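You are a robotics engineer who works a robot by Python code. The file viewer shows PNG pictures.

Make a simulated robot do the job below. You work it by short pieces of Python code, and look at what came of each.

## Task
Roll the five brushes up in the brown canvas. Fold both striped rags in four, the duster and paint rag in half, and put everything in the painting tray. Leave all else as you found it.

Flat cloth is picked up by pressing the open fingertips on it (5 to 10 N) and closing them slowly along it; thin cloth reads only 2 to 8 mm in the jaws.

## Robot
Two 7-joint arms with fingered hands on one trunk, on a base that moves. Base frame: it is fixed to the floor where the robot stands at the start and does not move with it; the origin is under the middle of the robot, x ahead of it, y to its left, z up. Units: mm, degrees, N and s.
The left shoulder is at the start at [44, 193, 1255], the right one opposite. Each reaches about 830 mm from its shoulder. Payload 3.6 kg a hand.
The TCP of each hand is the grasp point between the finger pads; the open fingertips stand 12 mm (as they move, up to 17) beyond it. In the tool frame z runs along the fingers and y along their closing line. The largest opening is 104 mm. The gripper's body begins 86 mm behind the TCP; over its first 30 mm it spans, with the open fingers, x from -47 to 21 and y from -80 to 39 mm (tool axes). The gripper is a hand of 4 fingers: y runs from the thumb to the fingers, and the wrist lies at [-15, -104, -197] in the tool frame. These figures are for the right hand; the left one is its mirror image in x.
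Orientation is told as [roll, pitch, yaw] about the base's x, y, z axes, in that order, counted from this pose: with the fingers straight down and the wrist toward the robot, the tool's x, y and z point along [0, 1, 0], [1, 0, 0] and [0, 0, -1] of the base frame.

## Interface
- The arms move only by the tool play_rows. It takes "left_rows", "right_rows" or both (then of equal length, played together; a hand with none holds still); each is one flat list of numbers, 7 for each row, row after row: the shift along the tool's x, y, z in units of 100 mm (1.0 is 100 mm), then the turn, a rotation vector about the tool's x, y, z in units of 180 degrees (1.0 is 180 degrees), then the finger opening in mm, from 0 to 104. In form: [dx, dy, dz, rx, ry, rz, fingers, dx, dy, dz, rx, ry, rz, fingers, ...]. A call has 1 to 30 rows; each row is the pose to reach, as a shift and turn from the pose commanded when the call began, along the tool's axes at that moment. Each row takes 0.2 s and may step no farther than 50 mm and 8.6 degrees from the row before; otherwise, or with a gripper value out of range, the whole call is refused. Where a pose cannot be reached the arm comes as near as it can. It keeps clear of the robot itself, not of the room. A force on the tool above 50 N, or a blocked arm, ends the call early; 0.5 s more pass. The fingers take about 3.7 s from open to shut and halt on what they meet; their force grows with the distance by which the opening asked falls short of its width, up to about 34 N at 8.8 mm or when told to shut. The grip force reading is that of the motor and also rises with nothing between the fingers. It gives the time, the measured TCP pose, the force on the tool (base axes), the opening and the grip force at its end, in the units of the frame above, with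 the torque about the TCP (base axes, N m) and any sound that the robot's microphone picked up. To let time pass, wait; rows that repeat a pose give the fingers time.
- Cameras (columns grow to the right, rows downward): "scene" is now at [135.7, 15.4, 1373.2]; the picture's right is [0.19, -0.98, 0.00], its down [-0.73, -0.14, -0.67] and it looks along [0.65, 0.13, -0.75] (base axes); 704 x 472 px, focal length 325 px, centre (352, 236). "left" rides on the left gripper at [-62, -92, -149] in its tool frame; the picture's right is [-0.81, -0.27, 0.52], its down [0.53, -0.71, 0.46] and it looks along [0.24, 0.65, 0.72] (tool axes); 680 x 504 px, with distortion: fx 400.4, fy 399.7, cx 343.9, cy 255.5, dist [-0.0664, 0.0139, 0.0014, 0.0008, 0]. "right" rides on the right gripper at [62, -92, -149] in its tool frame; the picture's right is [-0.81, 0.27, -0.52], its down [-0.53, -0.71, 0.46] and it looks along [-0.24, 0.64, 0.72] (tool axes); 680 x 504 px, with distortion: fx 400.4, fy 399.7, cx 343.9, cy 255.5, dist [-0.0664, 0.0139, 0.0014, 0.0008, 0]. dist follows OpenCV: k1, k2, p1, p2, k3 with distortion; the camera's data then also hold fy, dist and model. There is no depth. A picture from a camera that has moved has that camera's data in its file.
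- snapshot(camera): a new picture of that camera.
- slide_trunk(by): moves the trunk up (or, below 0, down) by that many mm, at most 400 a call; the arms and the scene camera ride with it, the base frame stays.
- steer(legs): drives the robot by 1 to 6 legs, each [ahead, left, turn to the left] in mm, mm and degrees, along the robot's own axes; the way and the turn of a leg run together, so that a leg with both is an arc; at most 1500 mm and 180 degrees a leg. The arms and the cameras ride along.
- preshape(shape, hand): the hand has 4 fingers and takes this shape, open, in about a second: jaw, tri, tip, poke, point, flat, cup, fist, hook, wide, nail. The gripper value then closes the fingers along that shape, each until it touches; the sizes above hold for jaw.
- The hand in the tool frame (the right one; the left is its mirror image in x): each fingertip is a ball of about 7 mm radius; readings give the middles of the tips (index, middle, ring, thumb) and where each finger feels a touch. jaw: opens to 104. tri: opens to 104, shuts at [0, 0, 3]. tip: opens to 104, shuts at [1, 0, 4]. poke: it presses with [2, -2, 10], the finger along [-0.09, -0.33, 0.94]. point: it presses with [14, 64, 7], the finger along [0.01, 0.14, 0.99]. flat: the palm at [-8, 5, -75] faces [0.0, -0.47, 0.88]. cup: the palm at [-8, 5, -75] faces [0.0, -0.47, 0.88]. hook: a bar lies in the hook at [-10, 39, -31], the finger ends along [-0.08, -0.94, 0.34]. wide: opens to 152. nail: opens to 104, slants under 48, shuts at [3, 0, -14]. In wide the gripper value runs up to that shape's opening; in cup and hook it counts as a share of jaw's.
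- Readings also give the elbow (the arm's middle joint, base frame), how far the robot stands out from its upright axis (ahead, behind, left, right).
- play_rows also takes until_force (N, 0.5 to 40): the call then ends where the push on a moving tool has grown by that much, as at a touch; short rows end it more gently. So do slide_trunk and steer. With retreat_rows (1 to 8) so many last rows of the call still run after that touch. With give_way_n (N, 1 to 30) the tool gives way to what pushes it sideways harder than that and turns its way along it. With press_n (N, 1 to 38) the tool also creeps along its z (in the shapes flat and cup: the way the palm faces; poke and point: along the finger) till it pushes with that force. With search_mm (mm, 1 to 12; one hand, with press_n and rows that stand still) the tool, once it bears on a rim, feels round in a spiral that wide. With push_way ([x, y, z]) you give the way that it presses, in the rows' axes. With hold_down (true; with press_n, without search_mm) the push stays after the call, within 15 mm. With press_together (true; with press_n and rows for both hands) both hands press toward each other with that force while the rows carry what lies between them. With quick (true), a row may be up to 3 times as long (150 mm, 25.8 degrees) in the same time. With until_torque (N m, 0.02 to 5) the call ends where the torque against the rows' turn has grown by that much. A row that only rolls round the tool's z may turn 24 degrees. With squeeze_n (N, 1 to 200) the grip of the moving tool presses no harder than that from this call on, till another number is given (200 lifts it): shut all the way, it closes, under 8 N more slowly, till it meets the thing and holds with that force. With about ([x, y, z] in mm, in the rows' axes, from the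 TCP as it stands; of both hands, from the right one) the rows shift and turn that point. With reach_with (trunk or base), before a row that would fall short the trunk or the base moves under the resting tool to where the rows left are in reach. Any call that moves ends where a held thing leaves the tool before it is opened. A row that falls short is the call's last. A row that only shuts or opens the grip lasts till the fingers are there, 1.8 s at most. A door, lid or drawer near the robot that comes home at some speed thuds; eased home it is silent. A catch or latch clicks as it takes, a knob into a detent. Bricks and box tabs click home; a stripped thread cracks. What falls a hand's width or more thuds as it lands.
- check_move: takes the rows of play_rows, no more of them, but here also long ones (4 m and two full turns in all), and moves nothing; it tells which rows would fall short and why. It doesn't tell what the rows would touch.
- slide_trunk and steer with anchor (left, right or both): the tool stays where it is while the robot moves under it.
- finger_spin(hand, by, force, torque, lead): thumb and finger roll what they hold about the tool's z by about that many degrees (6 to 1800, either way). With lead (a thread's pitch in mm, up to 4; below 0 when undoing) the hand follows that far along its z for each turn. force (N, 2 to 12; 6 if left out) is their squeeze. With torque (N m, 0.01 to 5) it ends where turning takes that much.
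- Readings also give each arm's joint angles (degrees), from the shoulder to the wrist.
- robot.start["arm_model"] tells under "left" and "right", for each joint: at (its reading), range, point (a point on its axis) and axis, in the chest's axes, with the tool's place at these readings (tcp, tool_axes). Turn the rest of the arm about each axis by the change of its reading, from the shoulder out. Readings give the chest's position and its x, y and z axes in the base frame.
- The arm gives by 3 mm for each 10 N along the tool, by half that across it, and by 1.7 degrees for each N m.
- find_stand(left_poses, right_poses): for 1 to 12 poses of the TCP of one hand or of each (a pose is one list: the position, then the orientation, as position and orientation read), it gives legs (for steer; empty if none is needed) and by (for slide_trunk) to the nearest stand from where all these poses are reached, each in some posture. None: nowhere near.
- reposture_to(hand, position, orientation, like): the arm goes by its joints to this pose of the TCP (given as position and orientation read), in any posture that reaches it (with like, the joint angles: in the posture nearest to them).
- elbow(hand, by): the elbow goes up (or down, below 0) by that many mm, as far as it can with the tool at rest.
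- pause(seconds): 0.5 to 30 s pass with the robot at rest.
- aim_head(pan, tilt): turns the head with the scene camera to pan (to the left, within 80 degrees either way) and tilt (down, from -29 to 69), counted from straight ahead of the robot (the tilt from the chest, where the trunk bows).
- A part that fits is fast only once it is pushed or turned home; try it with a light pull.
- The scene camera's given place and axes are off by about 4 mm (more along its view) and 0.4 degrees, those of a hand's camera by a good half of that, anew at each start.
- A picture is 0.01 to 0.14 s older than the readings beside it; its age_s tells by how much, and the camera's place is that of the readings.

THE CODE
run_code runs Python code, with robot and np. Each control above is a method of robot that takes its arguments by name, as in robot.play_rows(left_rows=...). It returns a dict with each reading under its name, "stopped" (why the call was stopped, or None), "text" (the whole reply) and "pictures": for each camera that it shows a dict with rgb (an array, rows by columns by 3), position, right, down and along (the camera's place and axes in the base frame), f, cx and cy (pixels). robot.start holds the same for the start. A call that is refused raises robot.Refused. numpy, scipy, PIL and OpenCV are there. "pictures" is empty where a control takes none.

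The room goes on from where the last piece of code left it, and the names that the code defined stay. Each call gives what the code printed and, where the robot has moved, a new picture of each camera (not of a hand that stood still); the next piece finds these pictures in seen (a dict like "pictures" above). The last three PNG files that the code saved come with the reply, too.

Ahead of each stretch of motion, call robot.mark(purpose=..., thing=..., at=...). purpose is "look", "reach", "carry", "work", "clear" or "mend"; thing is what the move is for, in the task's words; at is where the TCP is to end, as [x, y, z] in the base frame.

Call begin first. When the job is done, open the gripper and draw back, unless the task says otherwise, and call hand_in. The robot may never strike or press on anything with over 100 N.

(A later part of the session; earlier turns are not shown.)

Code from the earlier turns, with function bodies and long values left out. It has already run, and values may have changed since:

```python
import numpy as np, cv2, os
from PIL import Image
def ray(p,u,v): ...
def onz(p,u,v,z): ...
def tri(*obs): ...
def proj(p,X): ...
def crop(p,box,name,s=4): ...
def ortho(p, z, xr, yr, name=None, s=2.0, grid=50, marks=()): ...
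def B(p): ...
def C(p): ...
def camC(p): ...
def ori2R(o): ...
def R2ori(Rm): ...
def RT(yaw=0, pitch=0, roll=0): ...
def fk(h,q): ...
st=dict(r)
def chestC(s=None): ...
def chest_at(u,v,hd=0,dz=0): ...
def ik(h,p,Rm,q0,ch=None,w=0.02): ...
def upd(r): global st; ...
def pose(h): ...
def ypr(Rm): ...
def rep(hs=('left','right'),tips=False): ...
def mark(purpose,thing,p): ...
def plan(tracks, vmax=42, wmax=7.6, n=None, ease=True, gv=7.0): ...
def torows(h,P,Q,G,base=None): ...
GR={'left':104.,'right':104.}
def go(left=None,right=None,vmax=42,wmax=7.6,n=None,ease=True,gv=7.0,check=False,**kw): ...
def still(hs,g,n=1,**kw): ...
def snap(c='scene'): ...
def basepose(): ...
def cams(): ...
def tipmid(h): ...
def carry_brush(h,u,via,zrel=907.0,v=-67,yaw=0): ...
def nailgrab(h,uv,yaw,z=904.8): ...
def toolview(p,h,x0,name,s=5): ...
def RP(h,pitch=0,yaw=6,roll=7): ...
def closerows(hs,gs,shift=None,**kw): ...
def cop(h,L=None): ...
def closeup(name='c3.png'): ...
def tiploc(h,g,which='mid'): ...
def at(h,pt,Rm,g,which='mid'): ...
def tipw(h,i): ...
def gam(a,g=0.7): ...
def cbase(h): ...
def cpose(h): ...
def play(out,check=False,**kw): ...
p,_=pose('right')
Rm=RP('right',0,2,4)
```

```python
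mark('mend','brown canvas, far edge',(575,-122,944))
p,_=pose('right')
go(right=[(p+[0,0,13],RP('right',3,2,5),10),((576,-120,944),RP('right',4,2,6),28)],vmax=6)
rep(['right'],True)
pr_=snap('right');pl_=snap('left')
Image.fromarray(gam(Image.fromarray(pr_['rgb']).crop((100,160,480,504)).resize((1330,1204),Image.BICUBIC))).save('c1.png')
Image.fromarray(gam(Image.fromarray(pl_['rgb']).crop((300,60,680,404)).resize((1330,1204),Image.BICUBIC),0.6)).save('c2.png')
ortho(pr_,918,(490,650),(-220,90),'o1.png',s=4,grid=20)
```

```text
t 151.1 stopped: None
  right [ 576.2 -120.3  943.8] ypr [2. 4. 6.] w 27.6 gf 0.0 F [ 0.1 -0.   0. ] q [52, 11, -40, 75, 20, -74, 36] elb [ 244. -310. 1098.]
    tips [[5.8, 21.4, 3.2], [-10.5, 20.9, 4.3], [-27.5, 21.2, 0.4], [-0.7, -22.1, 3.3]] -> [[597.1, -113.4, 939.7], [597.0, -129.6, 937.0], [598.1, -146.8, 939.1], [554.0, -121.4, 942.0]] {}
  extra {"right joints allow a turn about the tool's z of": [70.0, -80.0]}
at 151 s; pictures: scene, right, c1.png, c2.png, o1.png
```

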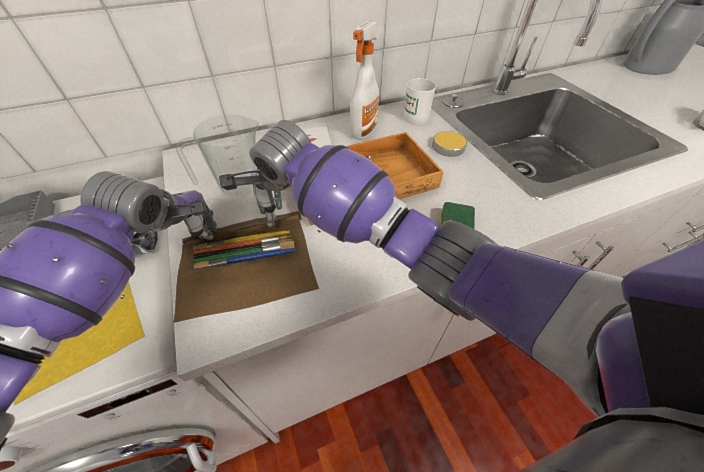

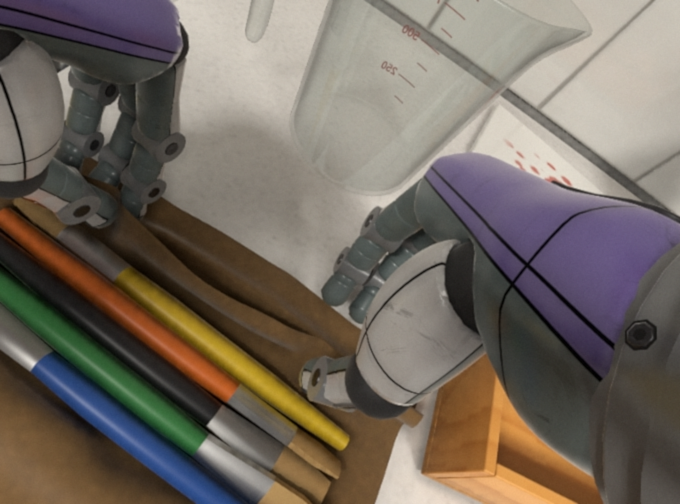

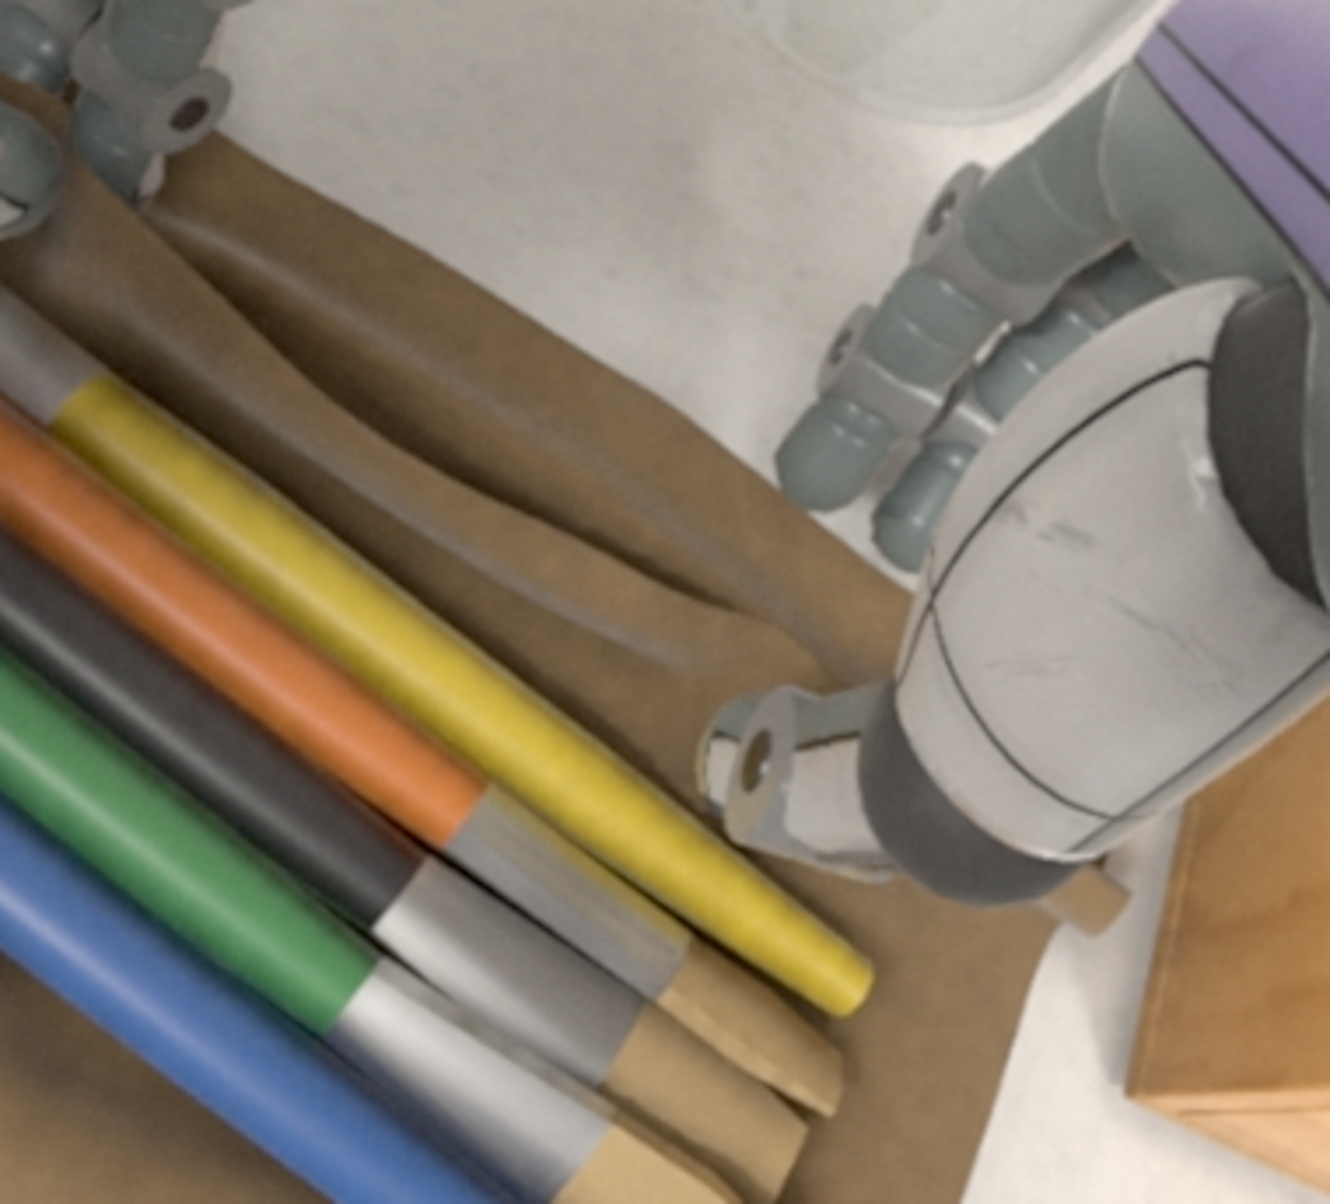

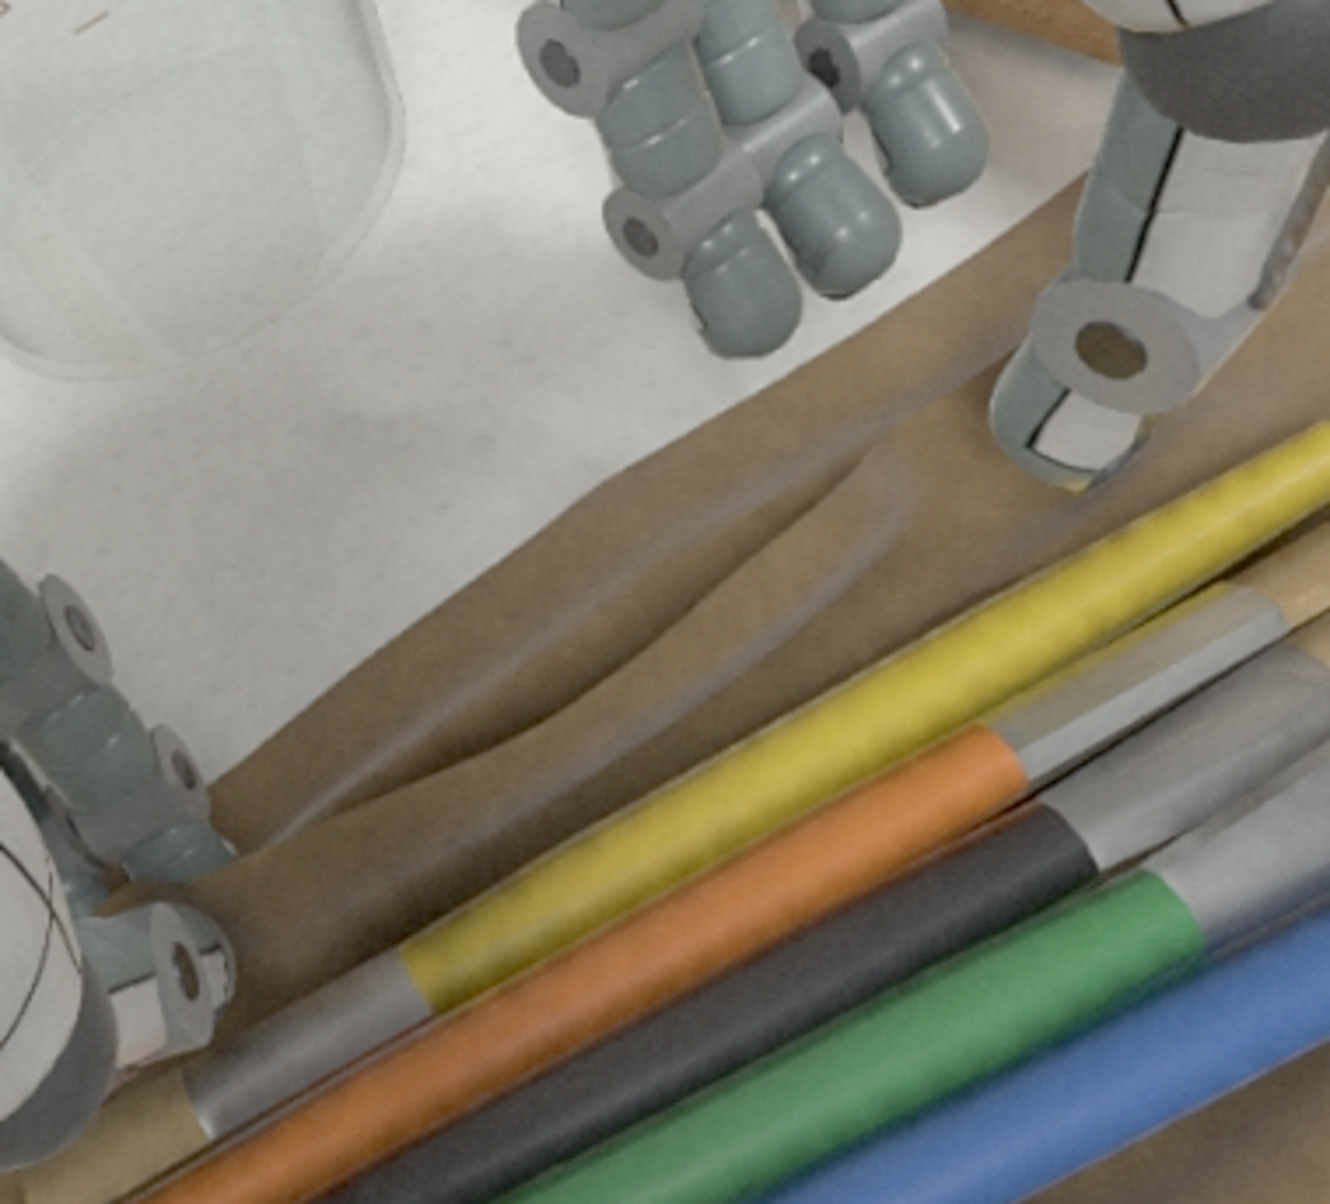

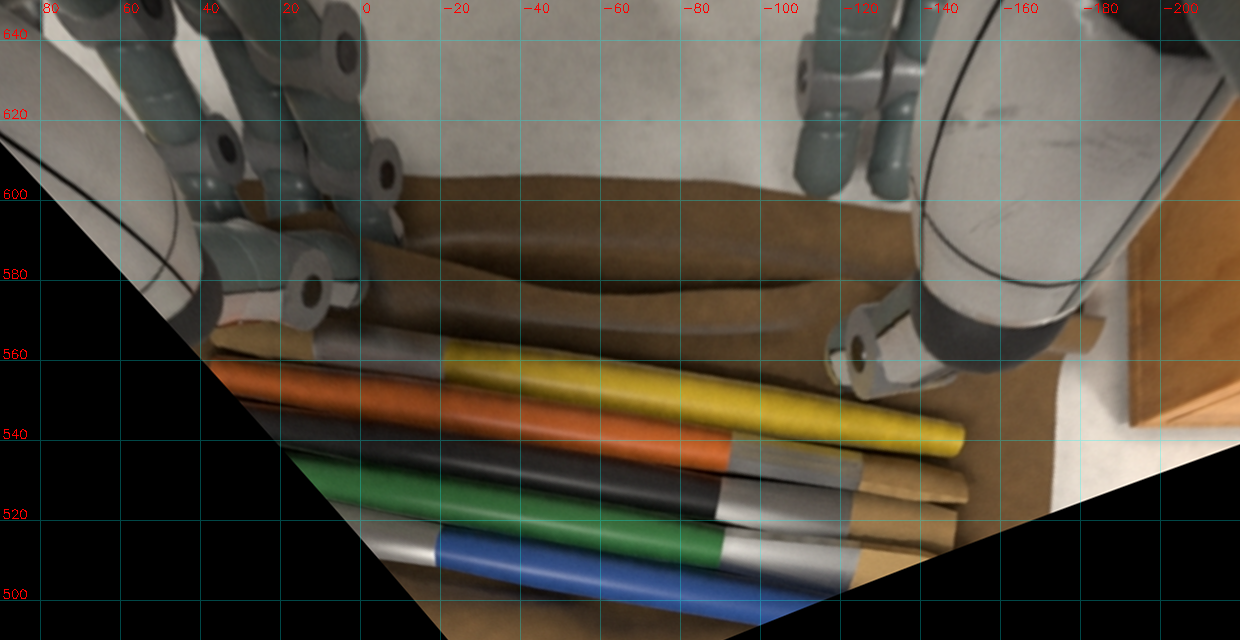

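```python
mark('reach','brown canvas, far edge',(562,-160,924))
Rm=RP('right',0,14,2)
go(right=[at('right',(541,-165,944),Rm,32,'thumb'),at('right',(540,-165,921.2),Rm,32,'thumb')],vmax=12,wmax=5)
rep(['right'],True)
pr_=snap('right');ps_=snap('scene')
Image.fromarray(gam(Image.fromarray(pr_['rgb']).crop((200,200,480,480)).resize((1120,1120),Image.BICUBIC))).save('c1.png')
crop(ps_,(230,170,340,270),'c2.png',9)
```

```text
t 153.4 stopped: None
  right [ 563.  -159.1  923.5] ypr [14.2 -0.1  2.3] w 31.8 gf 0.2 F [-0.3 -0.1  0.1] q [47, 19, -40, 81, 26, -66, 22] elb [ 221. -355. 1087.]
    tips [[5.7, 23.1, 3.8], [-10.9, 22.6, 3.9], [-28.0, 22.8, -0.5], [-0.6, -23.3, 3.0]] -> [[583.9, -147.8, 920.0], [587.5, -164.0, 919.2], [592.0, -180.6, 922.9], [540.5, -165.3, 920.4]] {}
  extra {"right joints allow a turn about the tool's z of": [100.0, -70.0]}
at 154 s; pictures: scene, right, c1.png, c2.png
```

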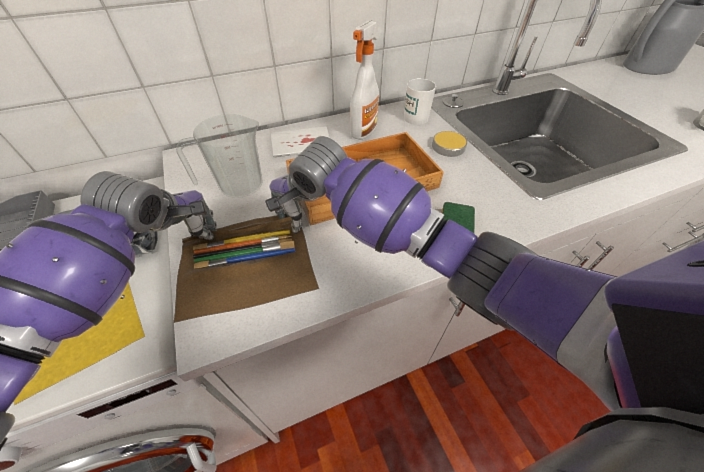

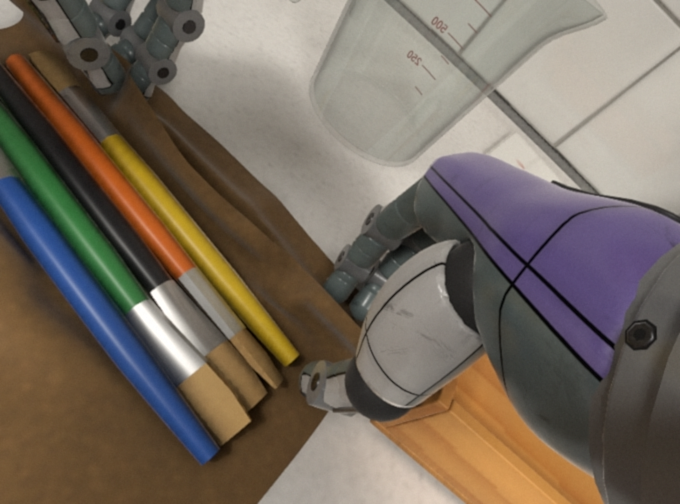

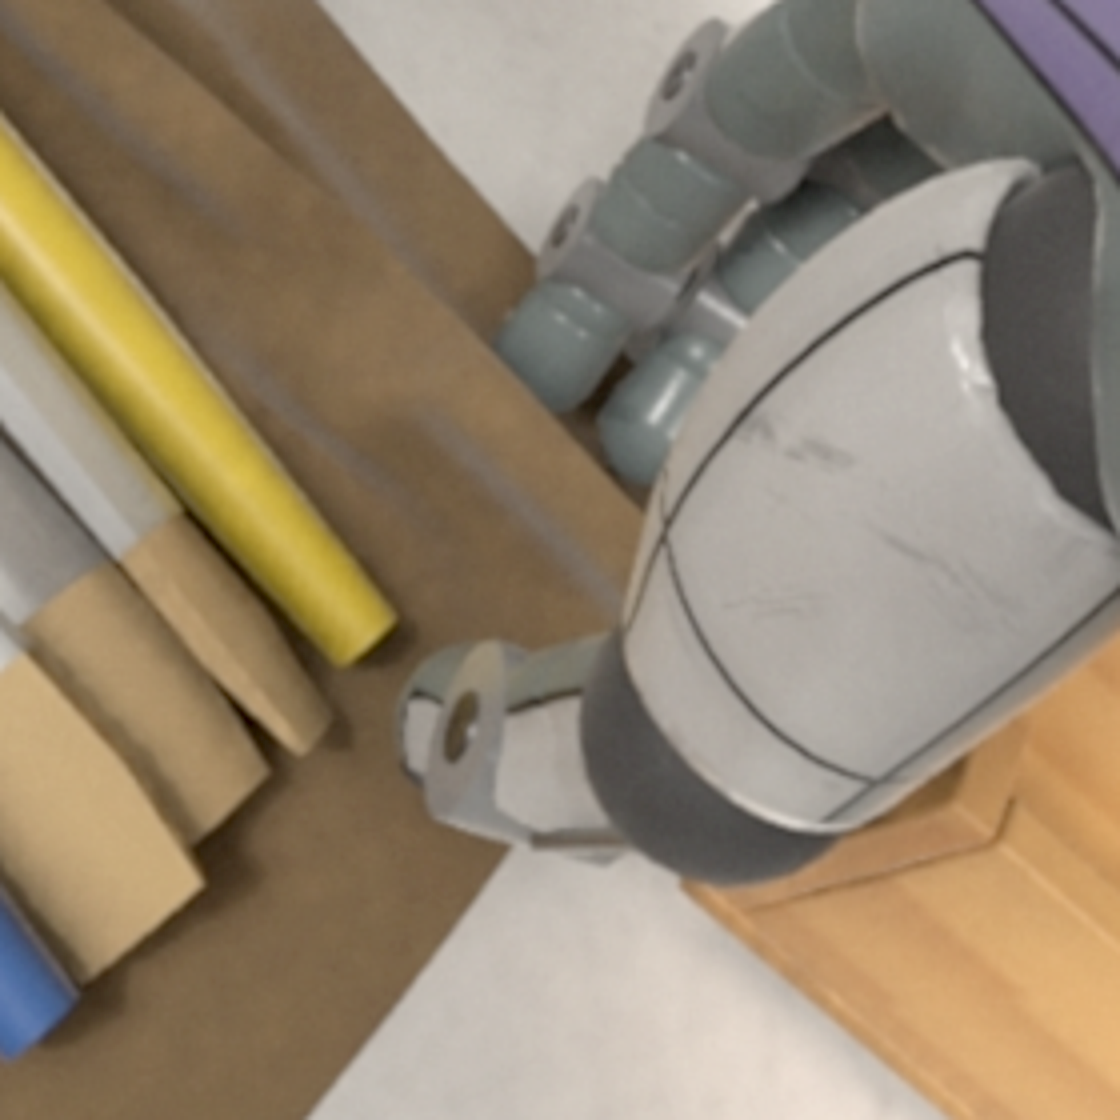

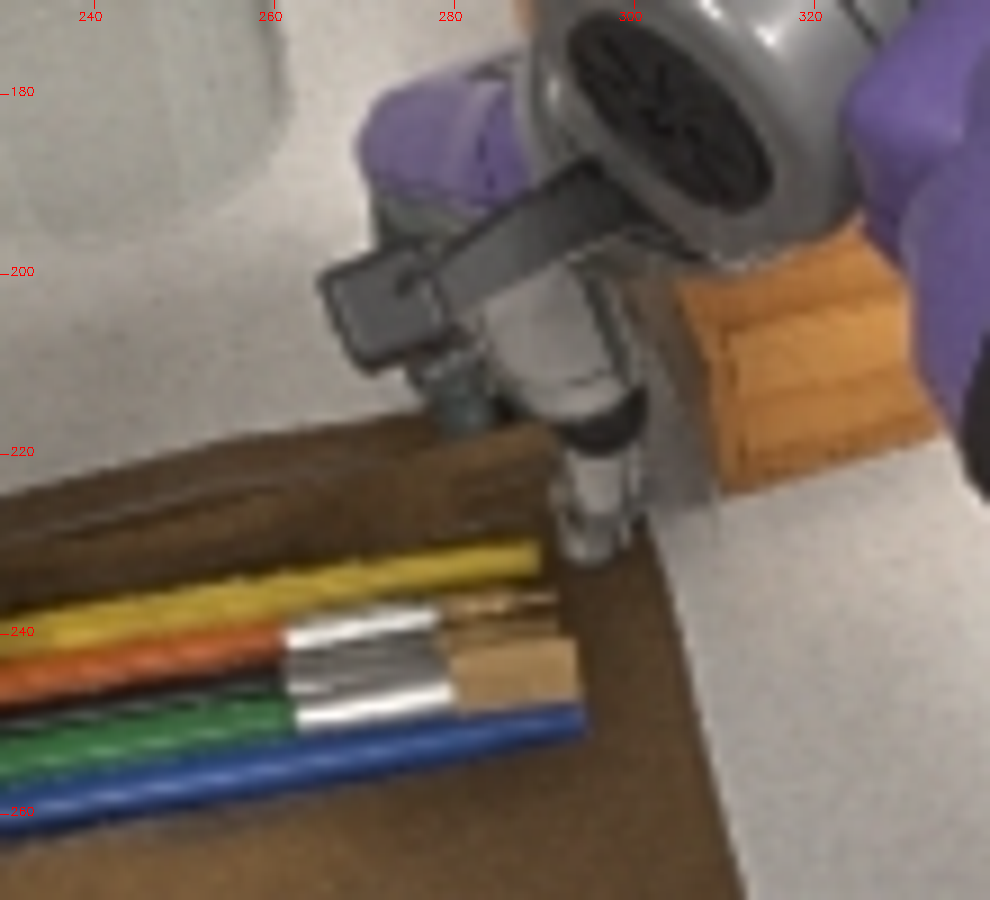

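```python
mark('work','brown canvas, far edge',(569,-159,923))
closerows(['right'],[27,22,17,12,6,0,0],shift=(6,0,-0.7))
rep(['right'],True)
pr_=snap('right')
Image.fromarray(gam(Image.fromarray(pr_['rgb']).crop((200,200,480,480)).resize((1120,1120),Image.BICUBIC))).save('c1.png')
```

```text
t 156.9 stopped: None
  right [ 569.2 -159.1  923.2] ypr [14.2 -0.1  2.2] w 3.5 gf 1.4 F [ 0.2 -0.2  0. ] q [48, 18, -40, 79, 27, -65, 22] elb [ 224. -351. 1089.]
    tips [[6.2, 13.2, 3.8], [-11.3, 4.1, 4.0], [-28.7, 0.4, 0.8], [0.3, -11.2, 2.6]] -> [[580.4, -149.7, 919.7], [575.9, -168.9, 918.8], [576.6, -186.8, 921.3], [558.2, -161.4, 920.6]] {}
  extra {"right joints allow a turn about the tool's z of": [100.0, -70.0]}
at 157 s; pictures: scene, right, c1.png
```

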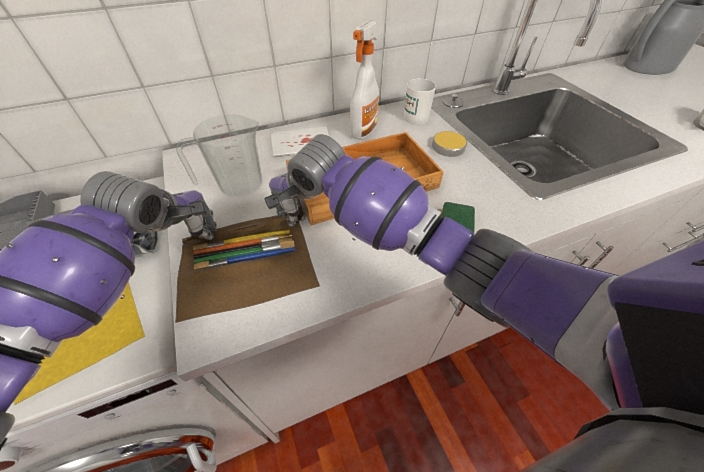

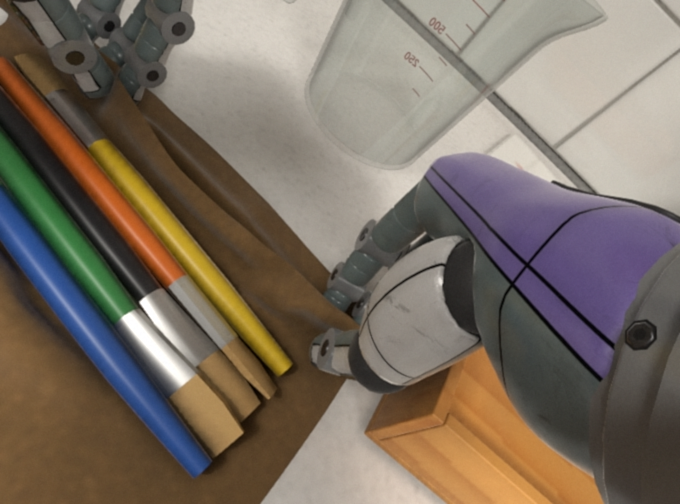

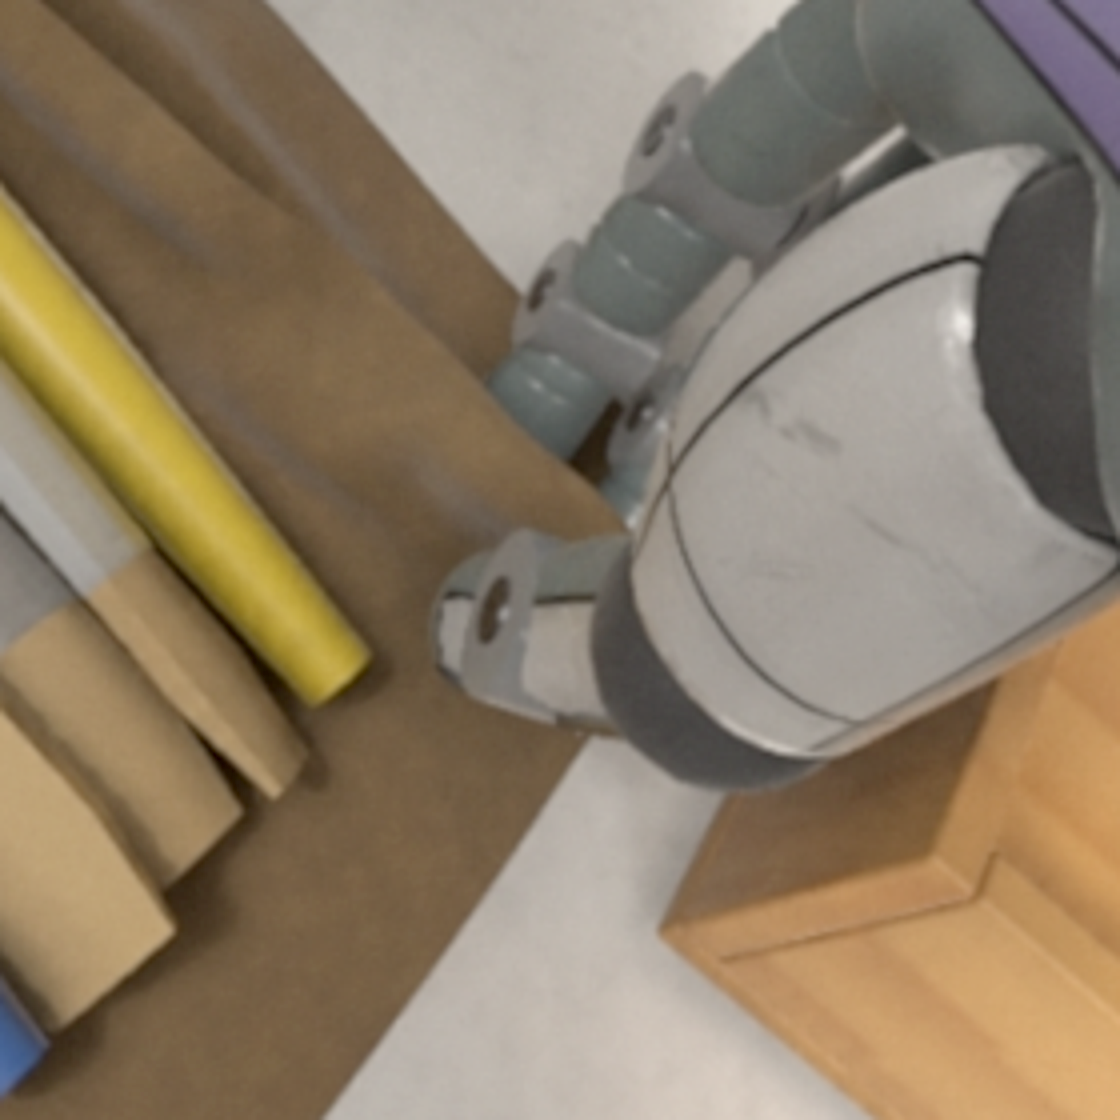

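```python
still('right',0,4)
rep(['right'],True)
pr_=snap('right')
Image.fromarray(gam(Image.fromarray(pr_['rgb']).crop((200,200,480,480)).resize((1120,1120),Image.BICUBIC))).save('c1.png')
```

```text
t 161.0 stopped: None
  right [ 569.2 -159.1  923.3] ypr [14.2 -0.1  2.2] w 0.0 gf 19.5 F [ 0.  -0.3  0.3] q [48, 18, -40, 79, 26, -65, 22] elb [ 224. -351. 1089.]
    tips [[5.3, 8.5, 3.1], [-9.9, 3.6, 3.6], [-27.8, 1.6, 0.6], [1.2, -4.8, 0.9]] -> [[576.1, -151.7, 920.4], [575.1, -167.7, 919.3], [577.5, -185.6, 921.6], [564.2, -159.1, 922.4]] {}
  extra {'left_mean force': [-0.11, 0.1, 0.36], 'right_mean force': [0.19, -0.29, 0.36], "right joints allow a turn about the tool's z of": [100.0, -70.0]}
at 161 s; pictures: scene, c1.png
```

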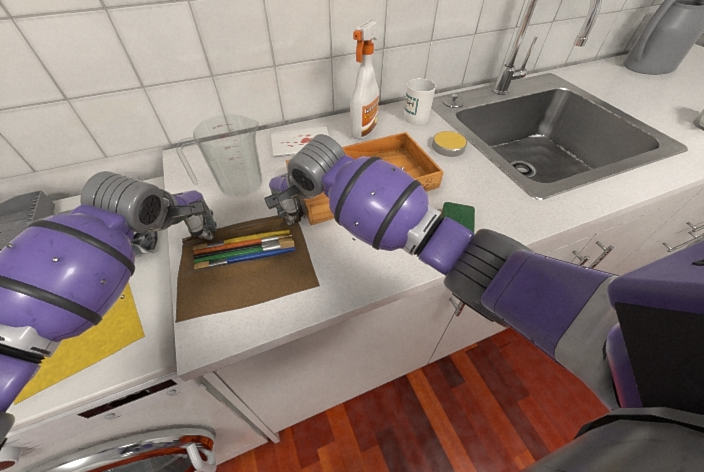

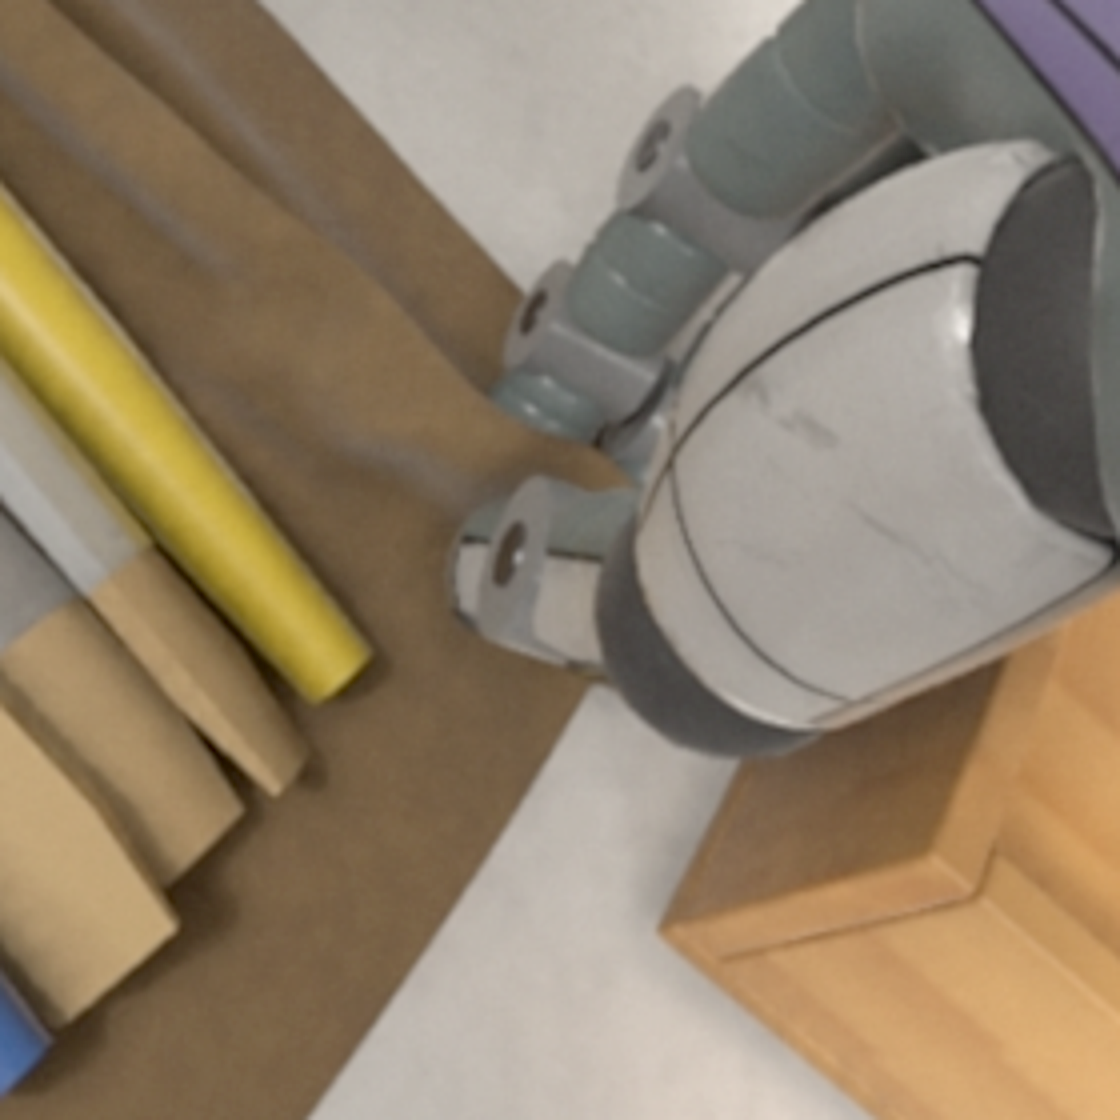

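```python
mark('work','brown canvas',(545,-160,962))
pl,Rl=pose('left');pr,Rr=pose('right')
go(left=[((582,0.5,931),RP('left',0,11,4),0),((577,0.5,946),RP('left',-3,10,4),0),((548,0,962),RP('left',-10,9,4),0)],
   right=[((583,-160,927),RP('right',0,13,2),0),((578,-161,944),RP('right',-3,11,3),0),((548,-162,960),RP('right',-10,9,4),0)],vmax=7)
rep(tips=True)
crop(snap('scene'),(150,170,350,330),'c2.png',6)
```

```text
t 164.7 stopped: None
  left [ 5.485e+02 -4.000e-01  9.629e+02] ypr [-9.3 -9.5 -2.5] w 4.5 gf 20.1 F [0.  0.  0.2] q [46, 26, -47, 96, 18, -65, 40] elb [ 205.  234. 1091.]
    tips [[-7.0, 10.5, 3.9], [10.0, 7.8, 2.7], [28.2, 4.3, 0.5], [-1.2, -1.0, -1.1]] -> [[558.2, -9.2, 961.1], [558.2, 8.0, 961.1], [557.6, 26.7, 961.9], [547.2, -1.3, 963.9]] {}
  right [ 547.4 -161.7  959.7] ypr [ 8.9 -9.8  2.4] w 0.0 gf 20.0 F [ 0.4 -0.1 -0.1] q [40, 23, -39, 97, 16, -66, 34] elb [ 191. -376. 1071.]
    tips [[5.3, 8.5, 3.1], [-9.9, 3.6, 3.6], [-27.8, 1.6, 0.6], [1.2, -4.8, 0.9]] -> [[555.3, -154.9, 958.3], [553.0, -170.6, 956.4], [553.5, -188.8, 958.2], [542.6, -161.2, 958.0]] {}
  extra {"left joints allow a turn about the tool's z of": [120.0, -130.0], "right joints allow a turn about the tool's z of": [140.0, -120.0]}
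at 165 s; pictures: scene, right, left, c2.png
```

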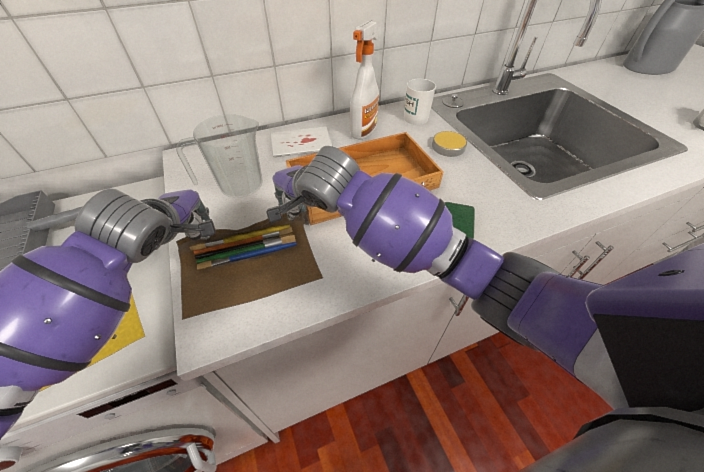

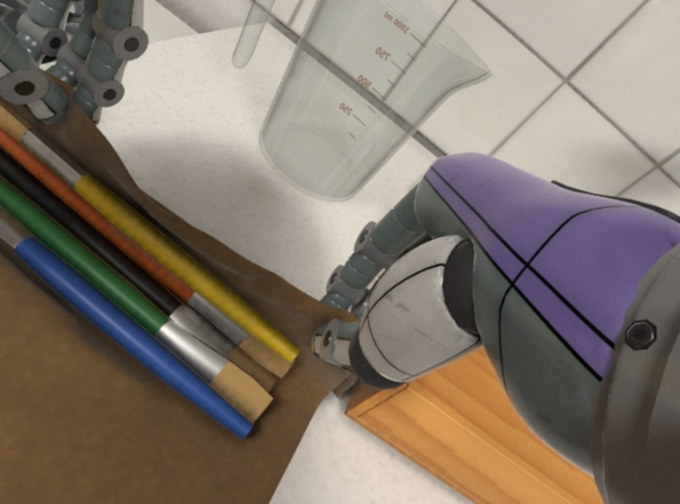

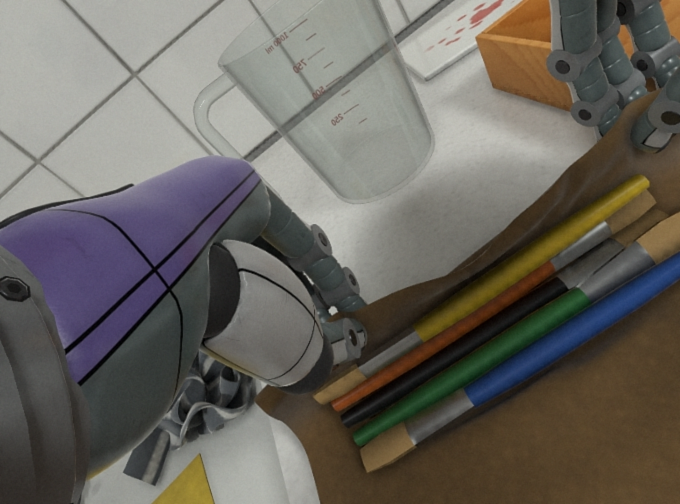

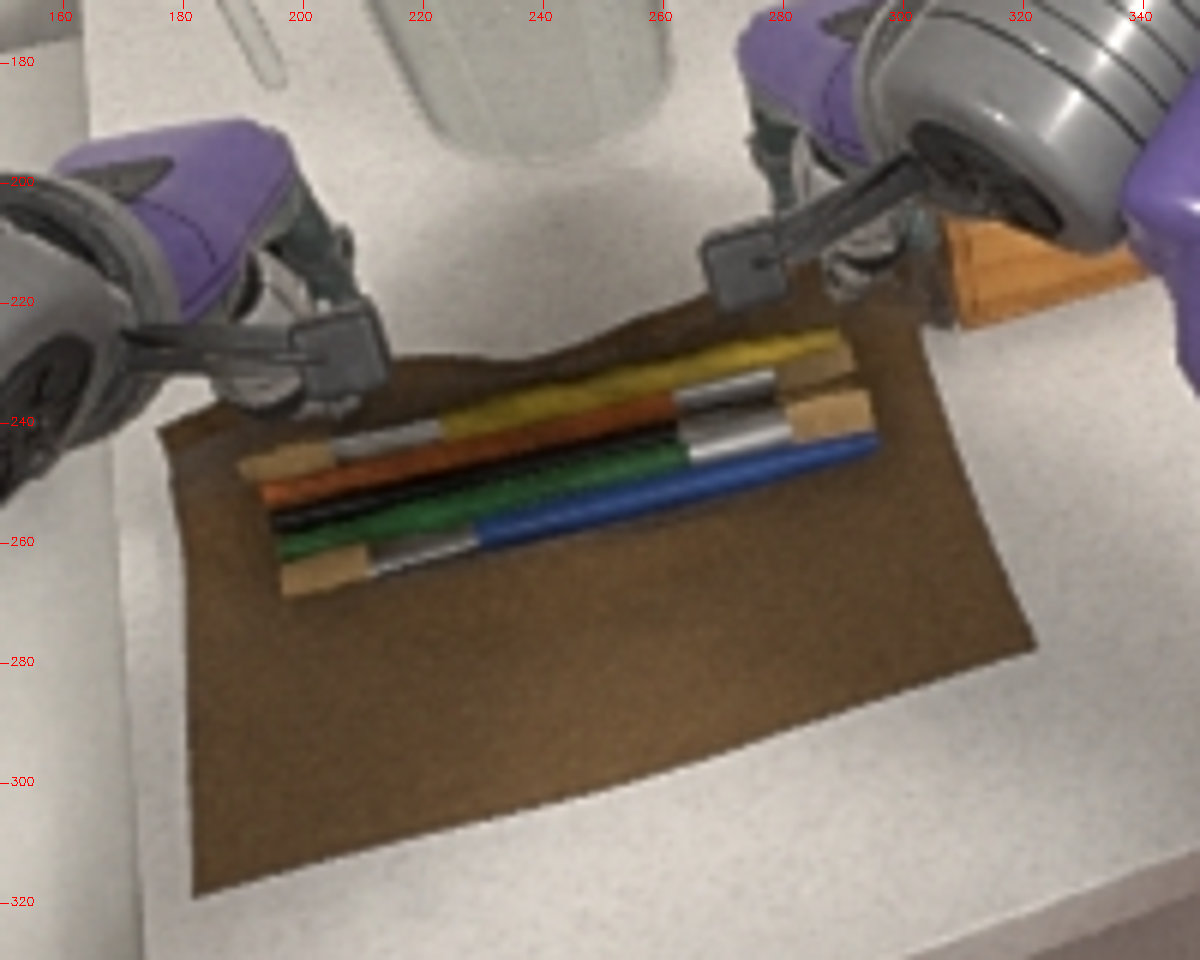

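```python
mark('work','brown canvas',(500,-167,963))
go(left=[((528,1,966),RP('left',-13,9,3),0),((500,2,964),RP('left',-16,9,3),0)],
   right=[((527,-163,965),RP('right',-13,9,3),0),((500,-167,963),RP('right',-16,9,3),0)],vmax=7)
rep(tips=True)
crop(snap('scene'),(150,170,350,330),'c2.png',6)
```

```text
t 167.2 stopped: None
  left [499.2   1.2 964.7] ypr [ -8.8 -16.1  -0.7] w 4.5 gf 19.8 F [ 0.2 -0.6  0.3] q [37, 31, -48, 111, 6, -66, 48] elb [ 163.  259. 1073.]
    tips [[-7.0, 10.5, 3.9], [10.0, 7.8, 2.7], [28.2, 4.3, 0.5], [-1.2, -1.0, -1.1]] -> [[509.1, -7.5, 963.9], [508.9, 9.8, 964.2], [507.8, 28.4, 965.1], [497.8, 0.2, 965.5]] {}
  right [ 500.  -166.5  963.1] ypr [  9.5 -15.7   0.5] w 0.0 gf 20.3 F [ 0.1  0.1 -0.2] q [31, 28, -38, 111, 6, -66, 38] elb [ 145. -398. 1053.]
    tips [[5.3, 8.5, 3.1], [-9.9, 3.6, 3.6], [-27.8, 1.6, 0.6], [1.2, -4.8, 0.9]] -> [[508.1, -159.8, 962.5], [506.1, -175.5, 960.5], [506.4, -193.6, 962.7], [495.5, -166.0, 960.9]] {}
  extra {"left joints allow a turn about the tool's z of": [220.0, -110.0], "right joints allow a turn about the tool's z of": [90.0, -220.0]}
at 167 s; pictures: scene, right, left, c2.png
```

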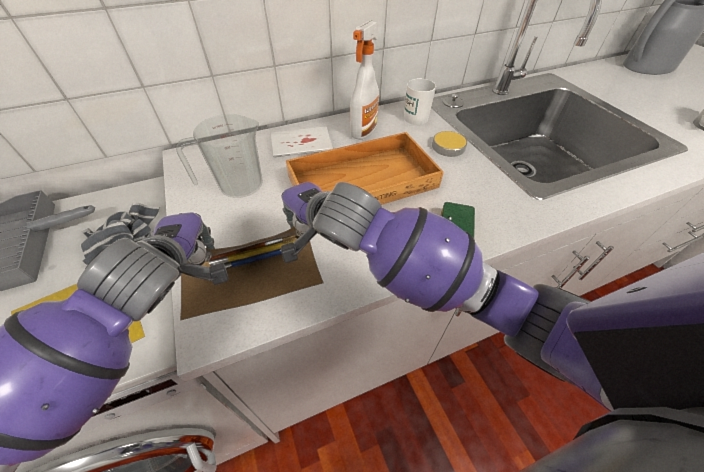

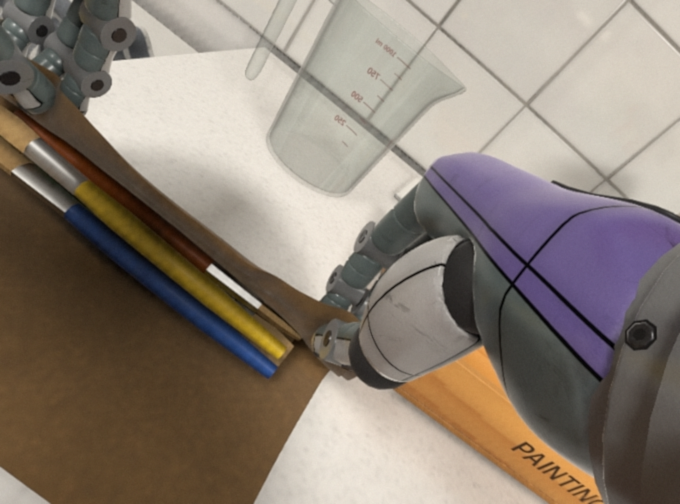

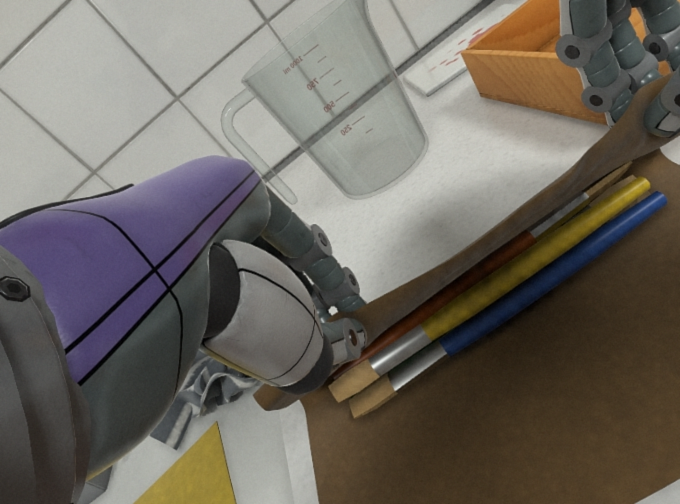

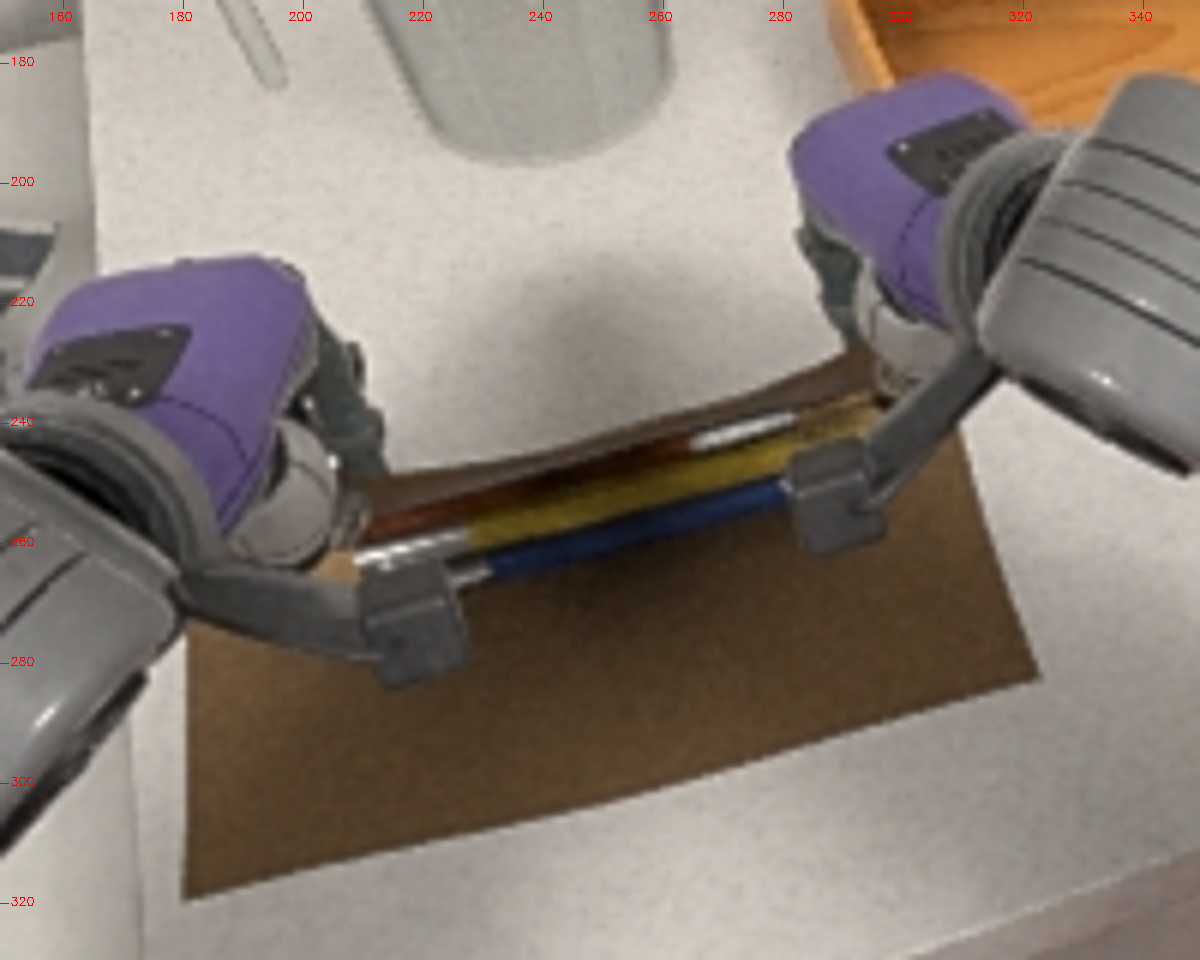

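```python
P=cams()
ortho(P['right'],917,(390,600),(-220,90),'o1.png',s=4,grid=20)
ortho(P['left'],917,(390,600),(-220,90),'o2.png',s=4,grid=20)
print('blue end',tri((P['right'],275,372),(P['left'],664,198)))
print('yellow end',tri((P['right'],282,353),(P['left'],648,184)))
print('yellow ferrule',tri((P['right'],81,189),(P['left'],422,335)))
print('blue ferrule',tri((P['right'],71,213),(P['left'],442,347)))
print('orange ferrule',tri((P['right'],211,269),(P['left'],531,236)))
```

```text
blue end (array([ 495. , -157.4,  917. ]), [2.2, 2.2])
yellow end (array([ 498.7, -153.9,  927.4]), [2.1, 2.1])
yellow ferrule (array([509.6, -22.5, 923.3]), [1.4, 1.4])
blue ferrule (array([501.4, -27.1, 915.1]), [0.7, 0.7])
orange ferrule (array([516.2, -98.9, 927.8]), [1.4, 1.4])
at 167 s; pictures: o1.png, o2.png
```

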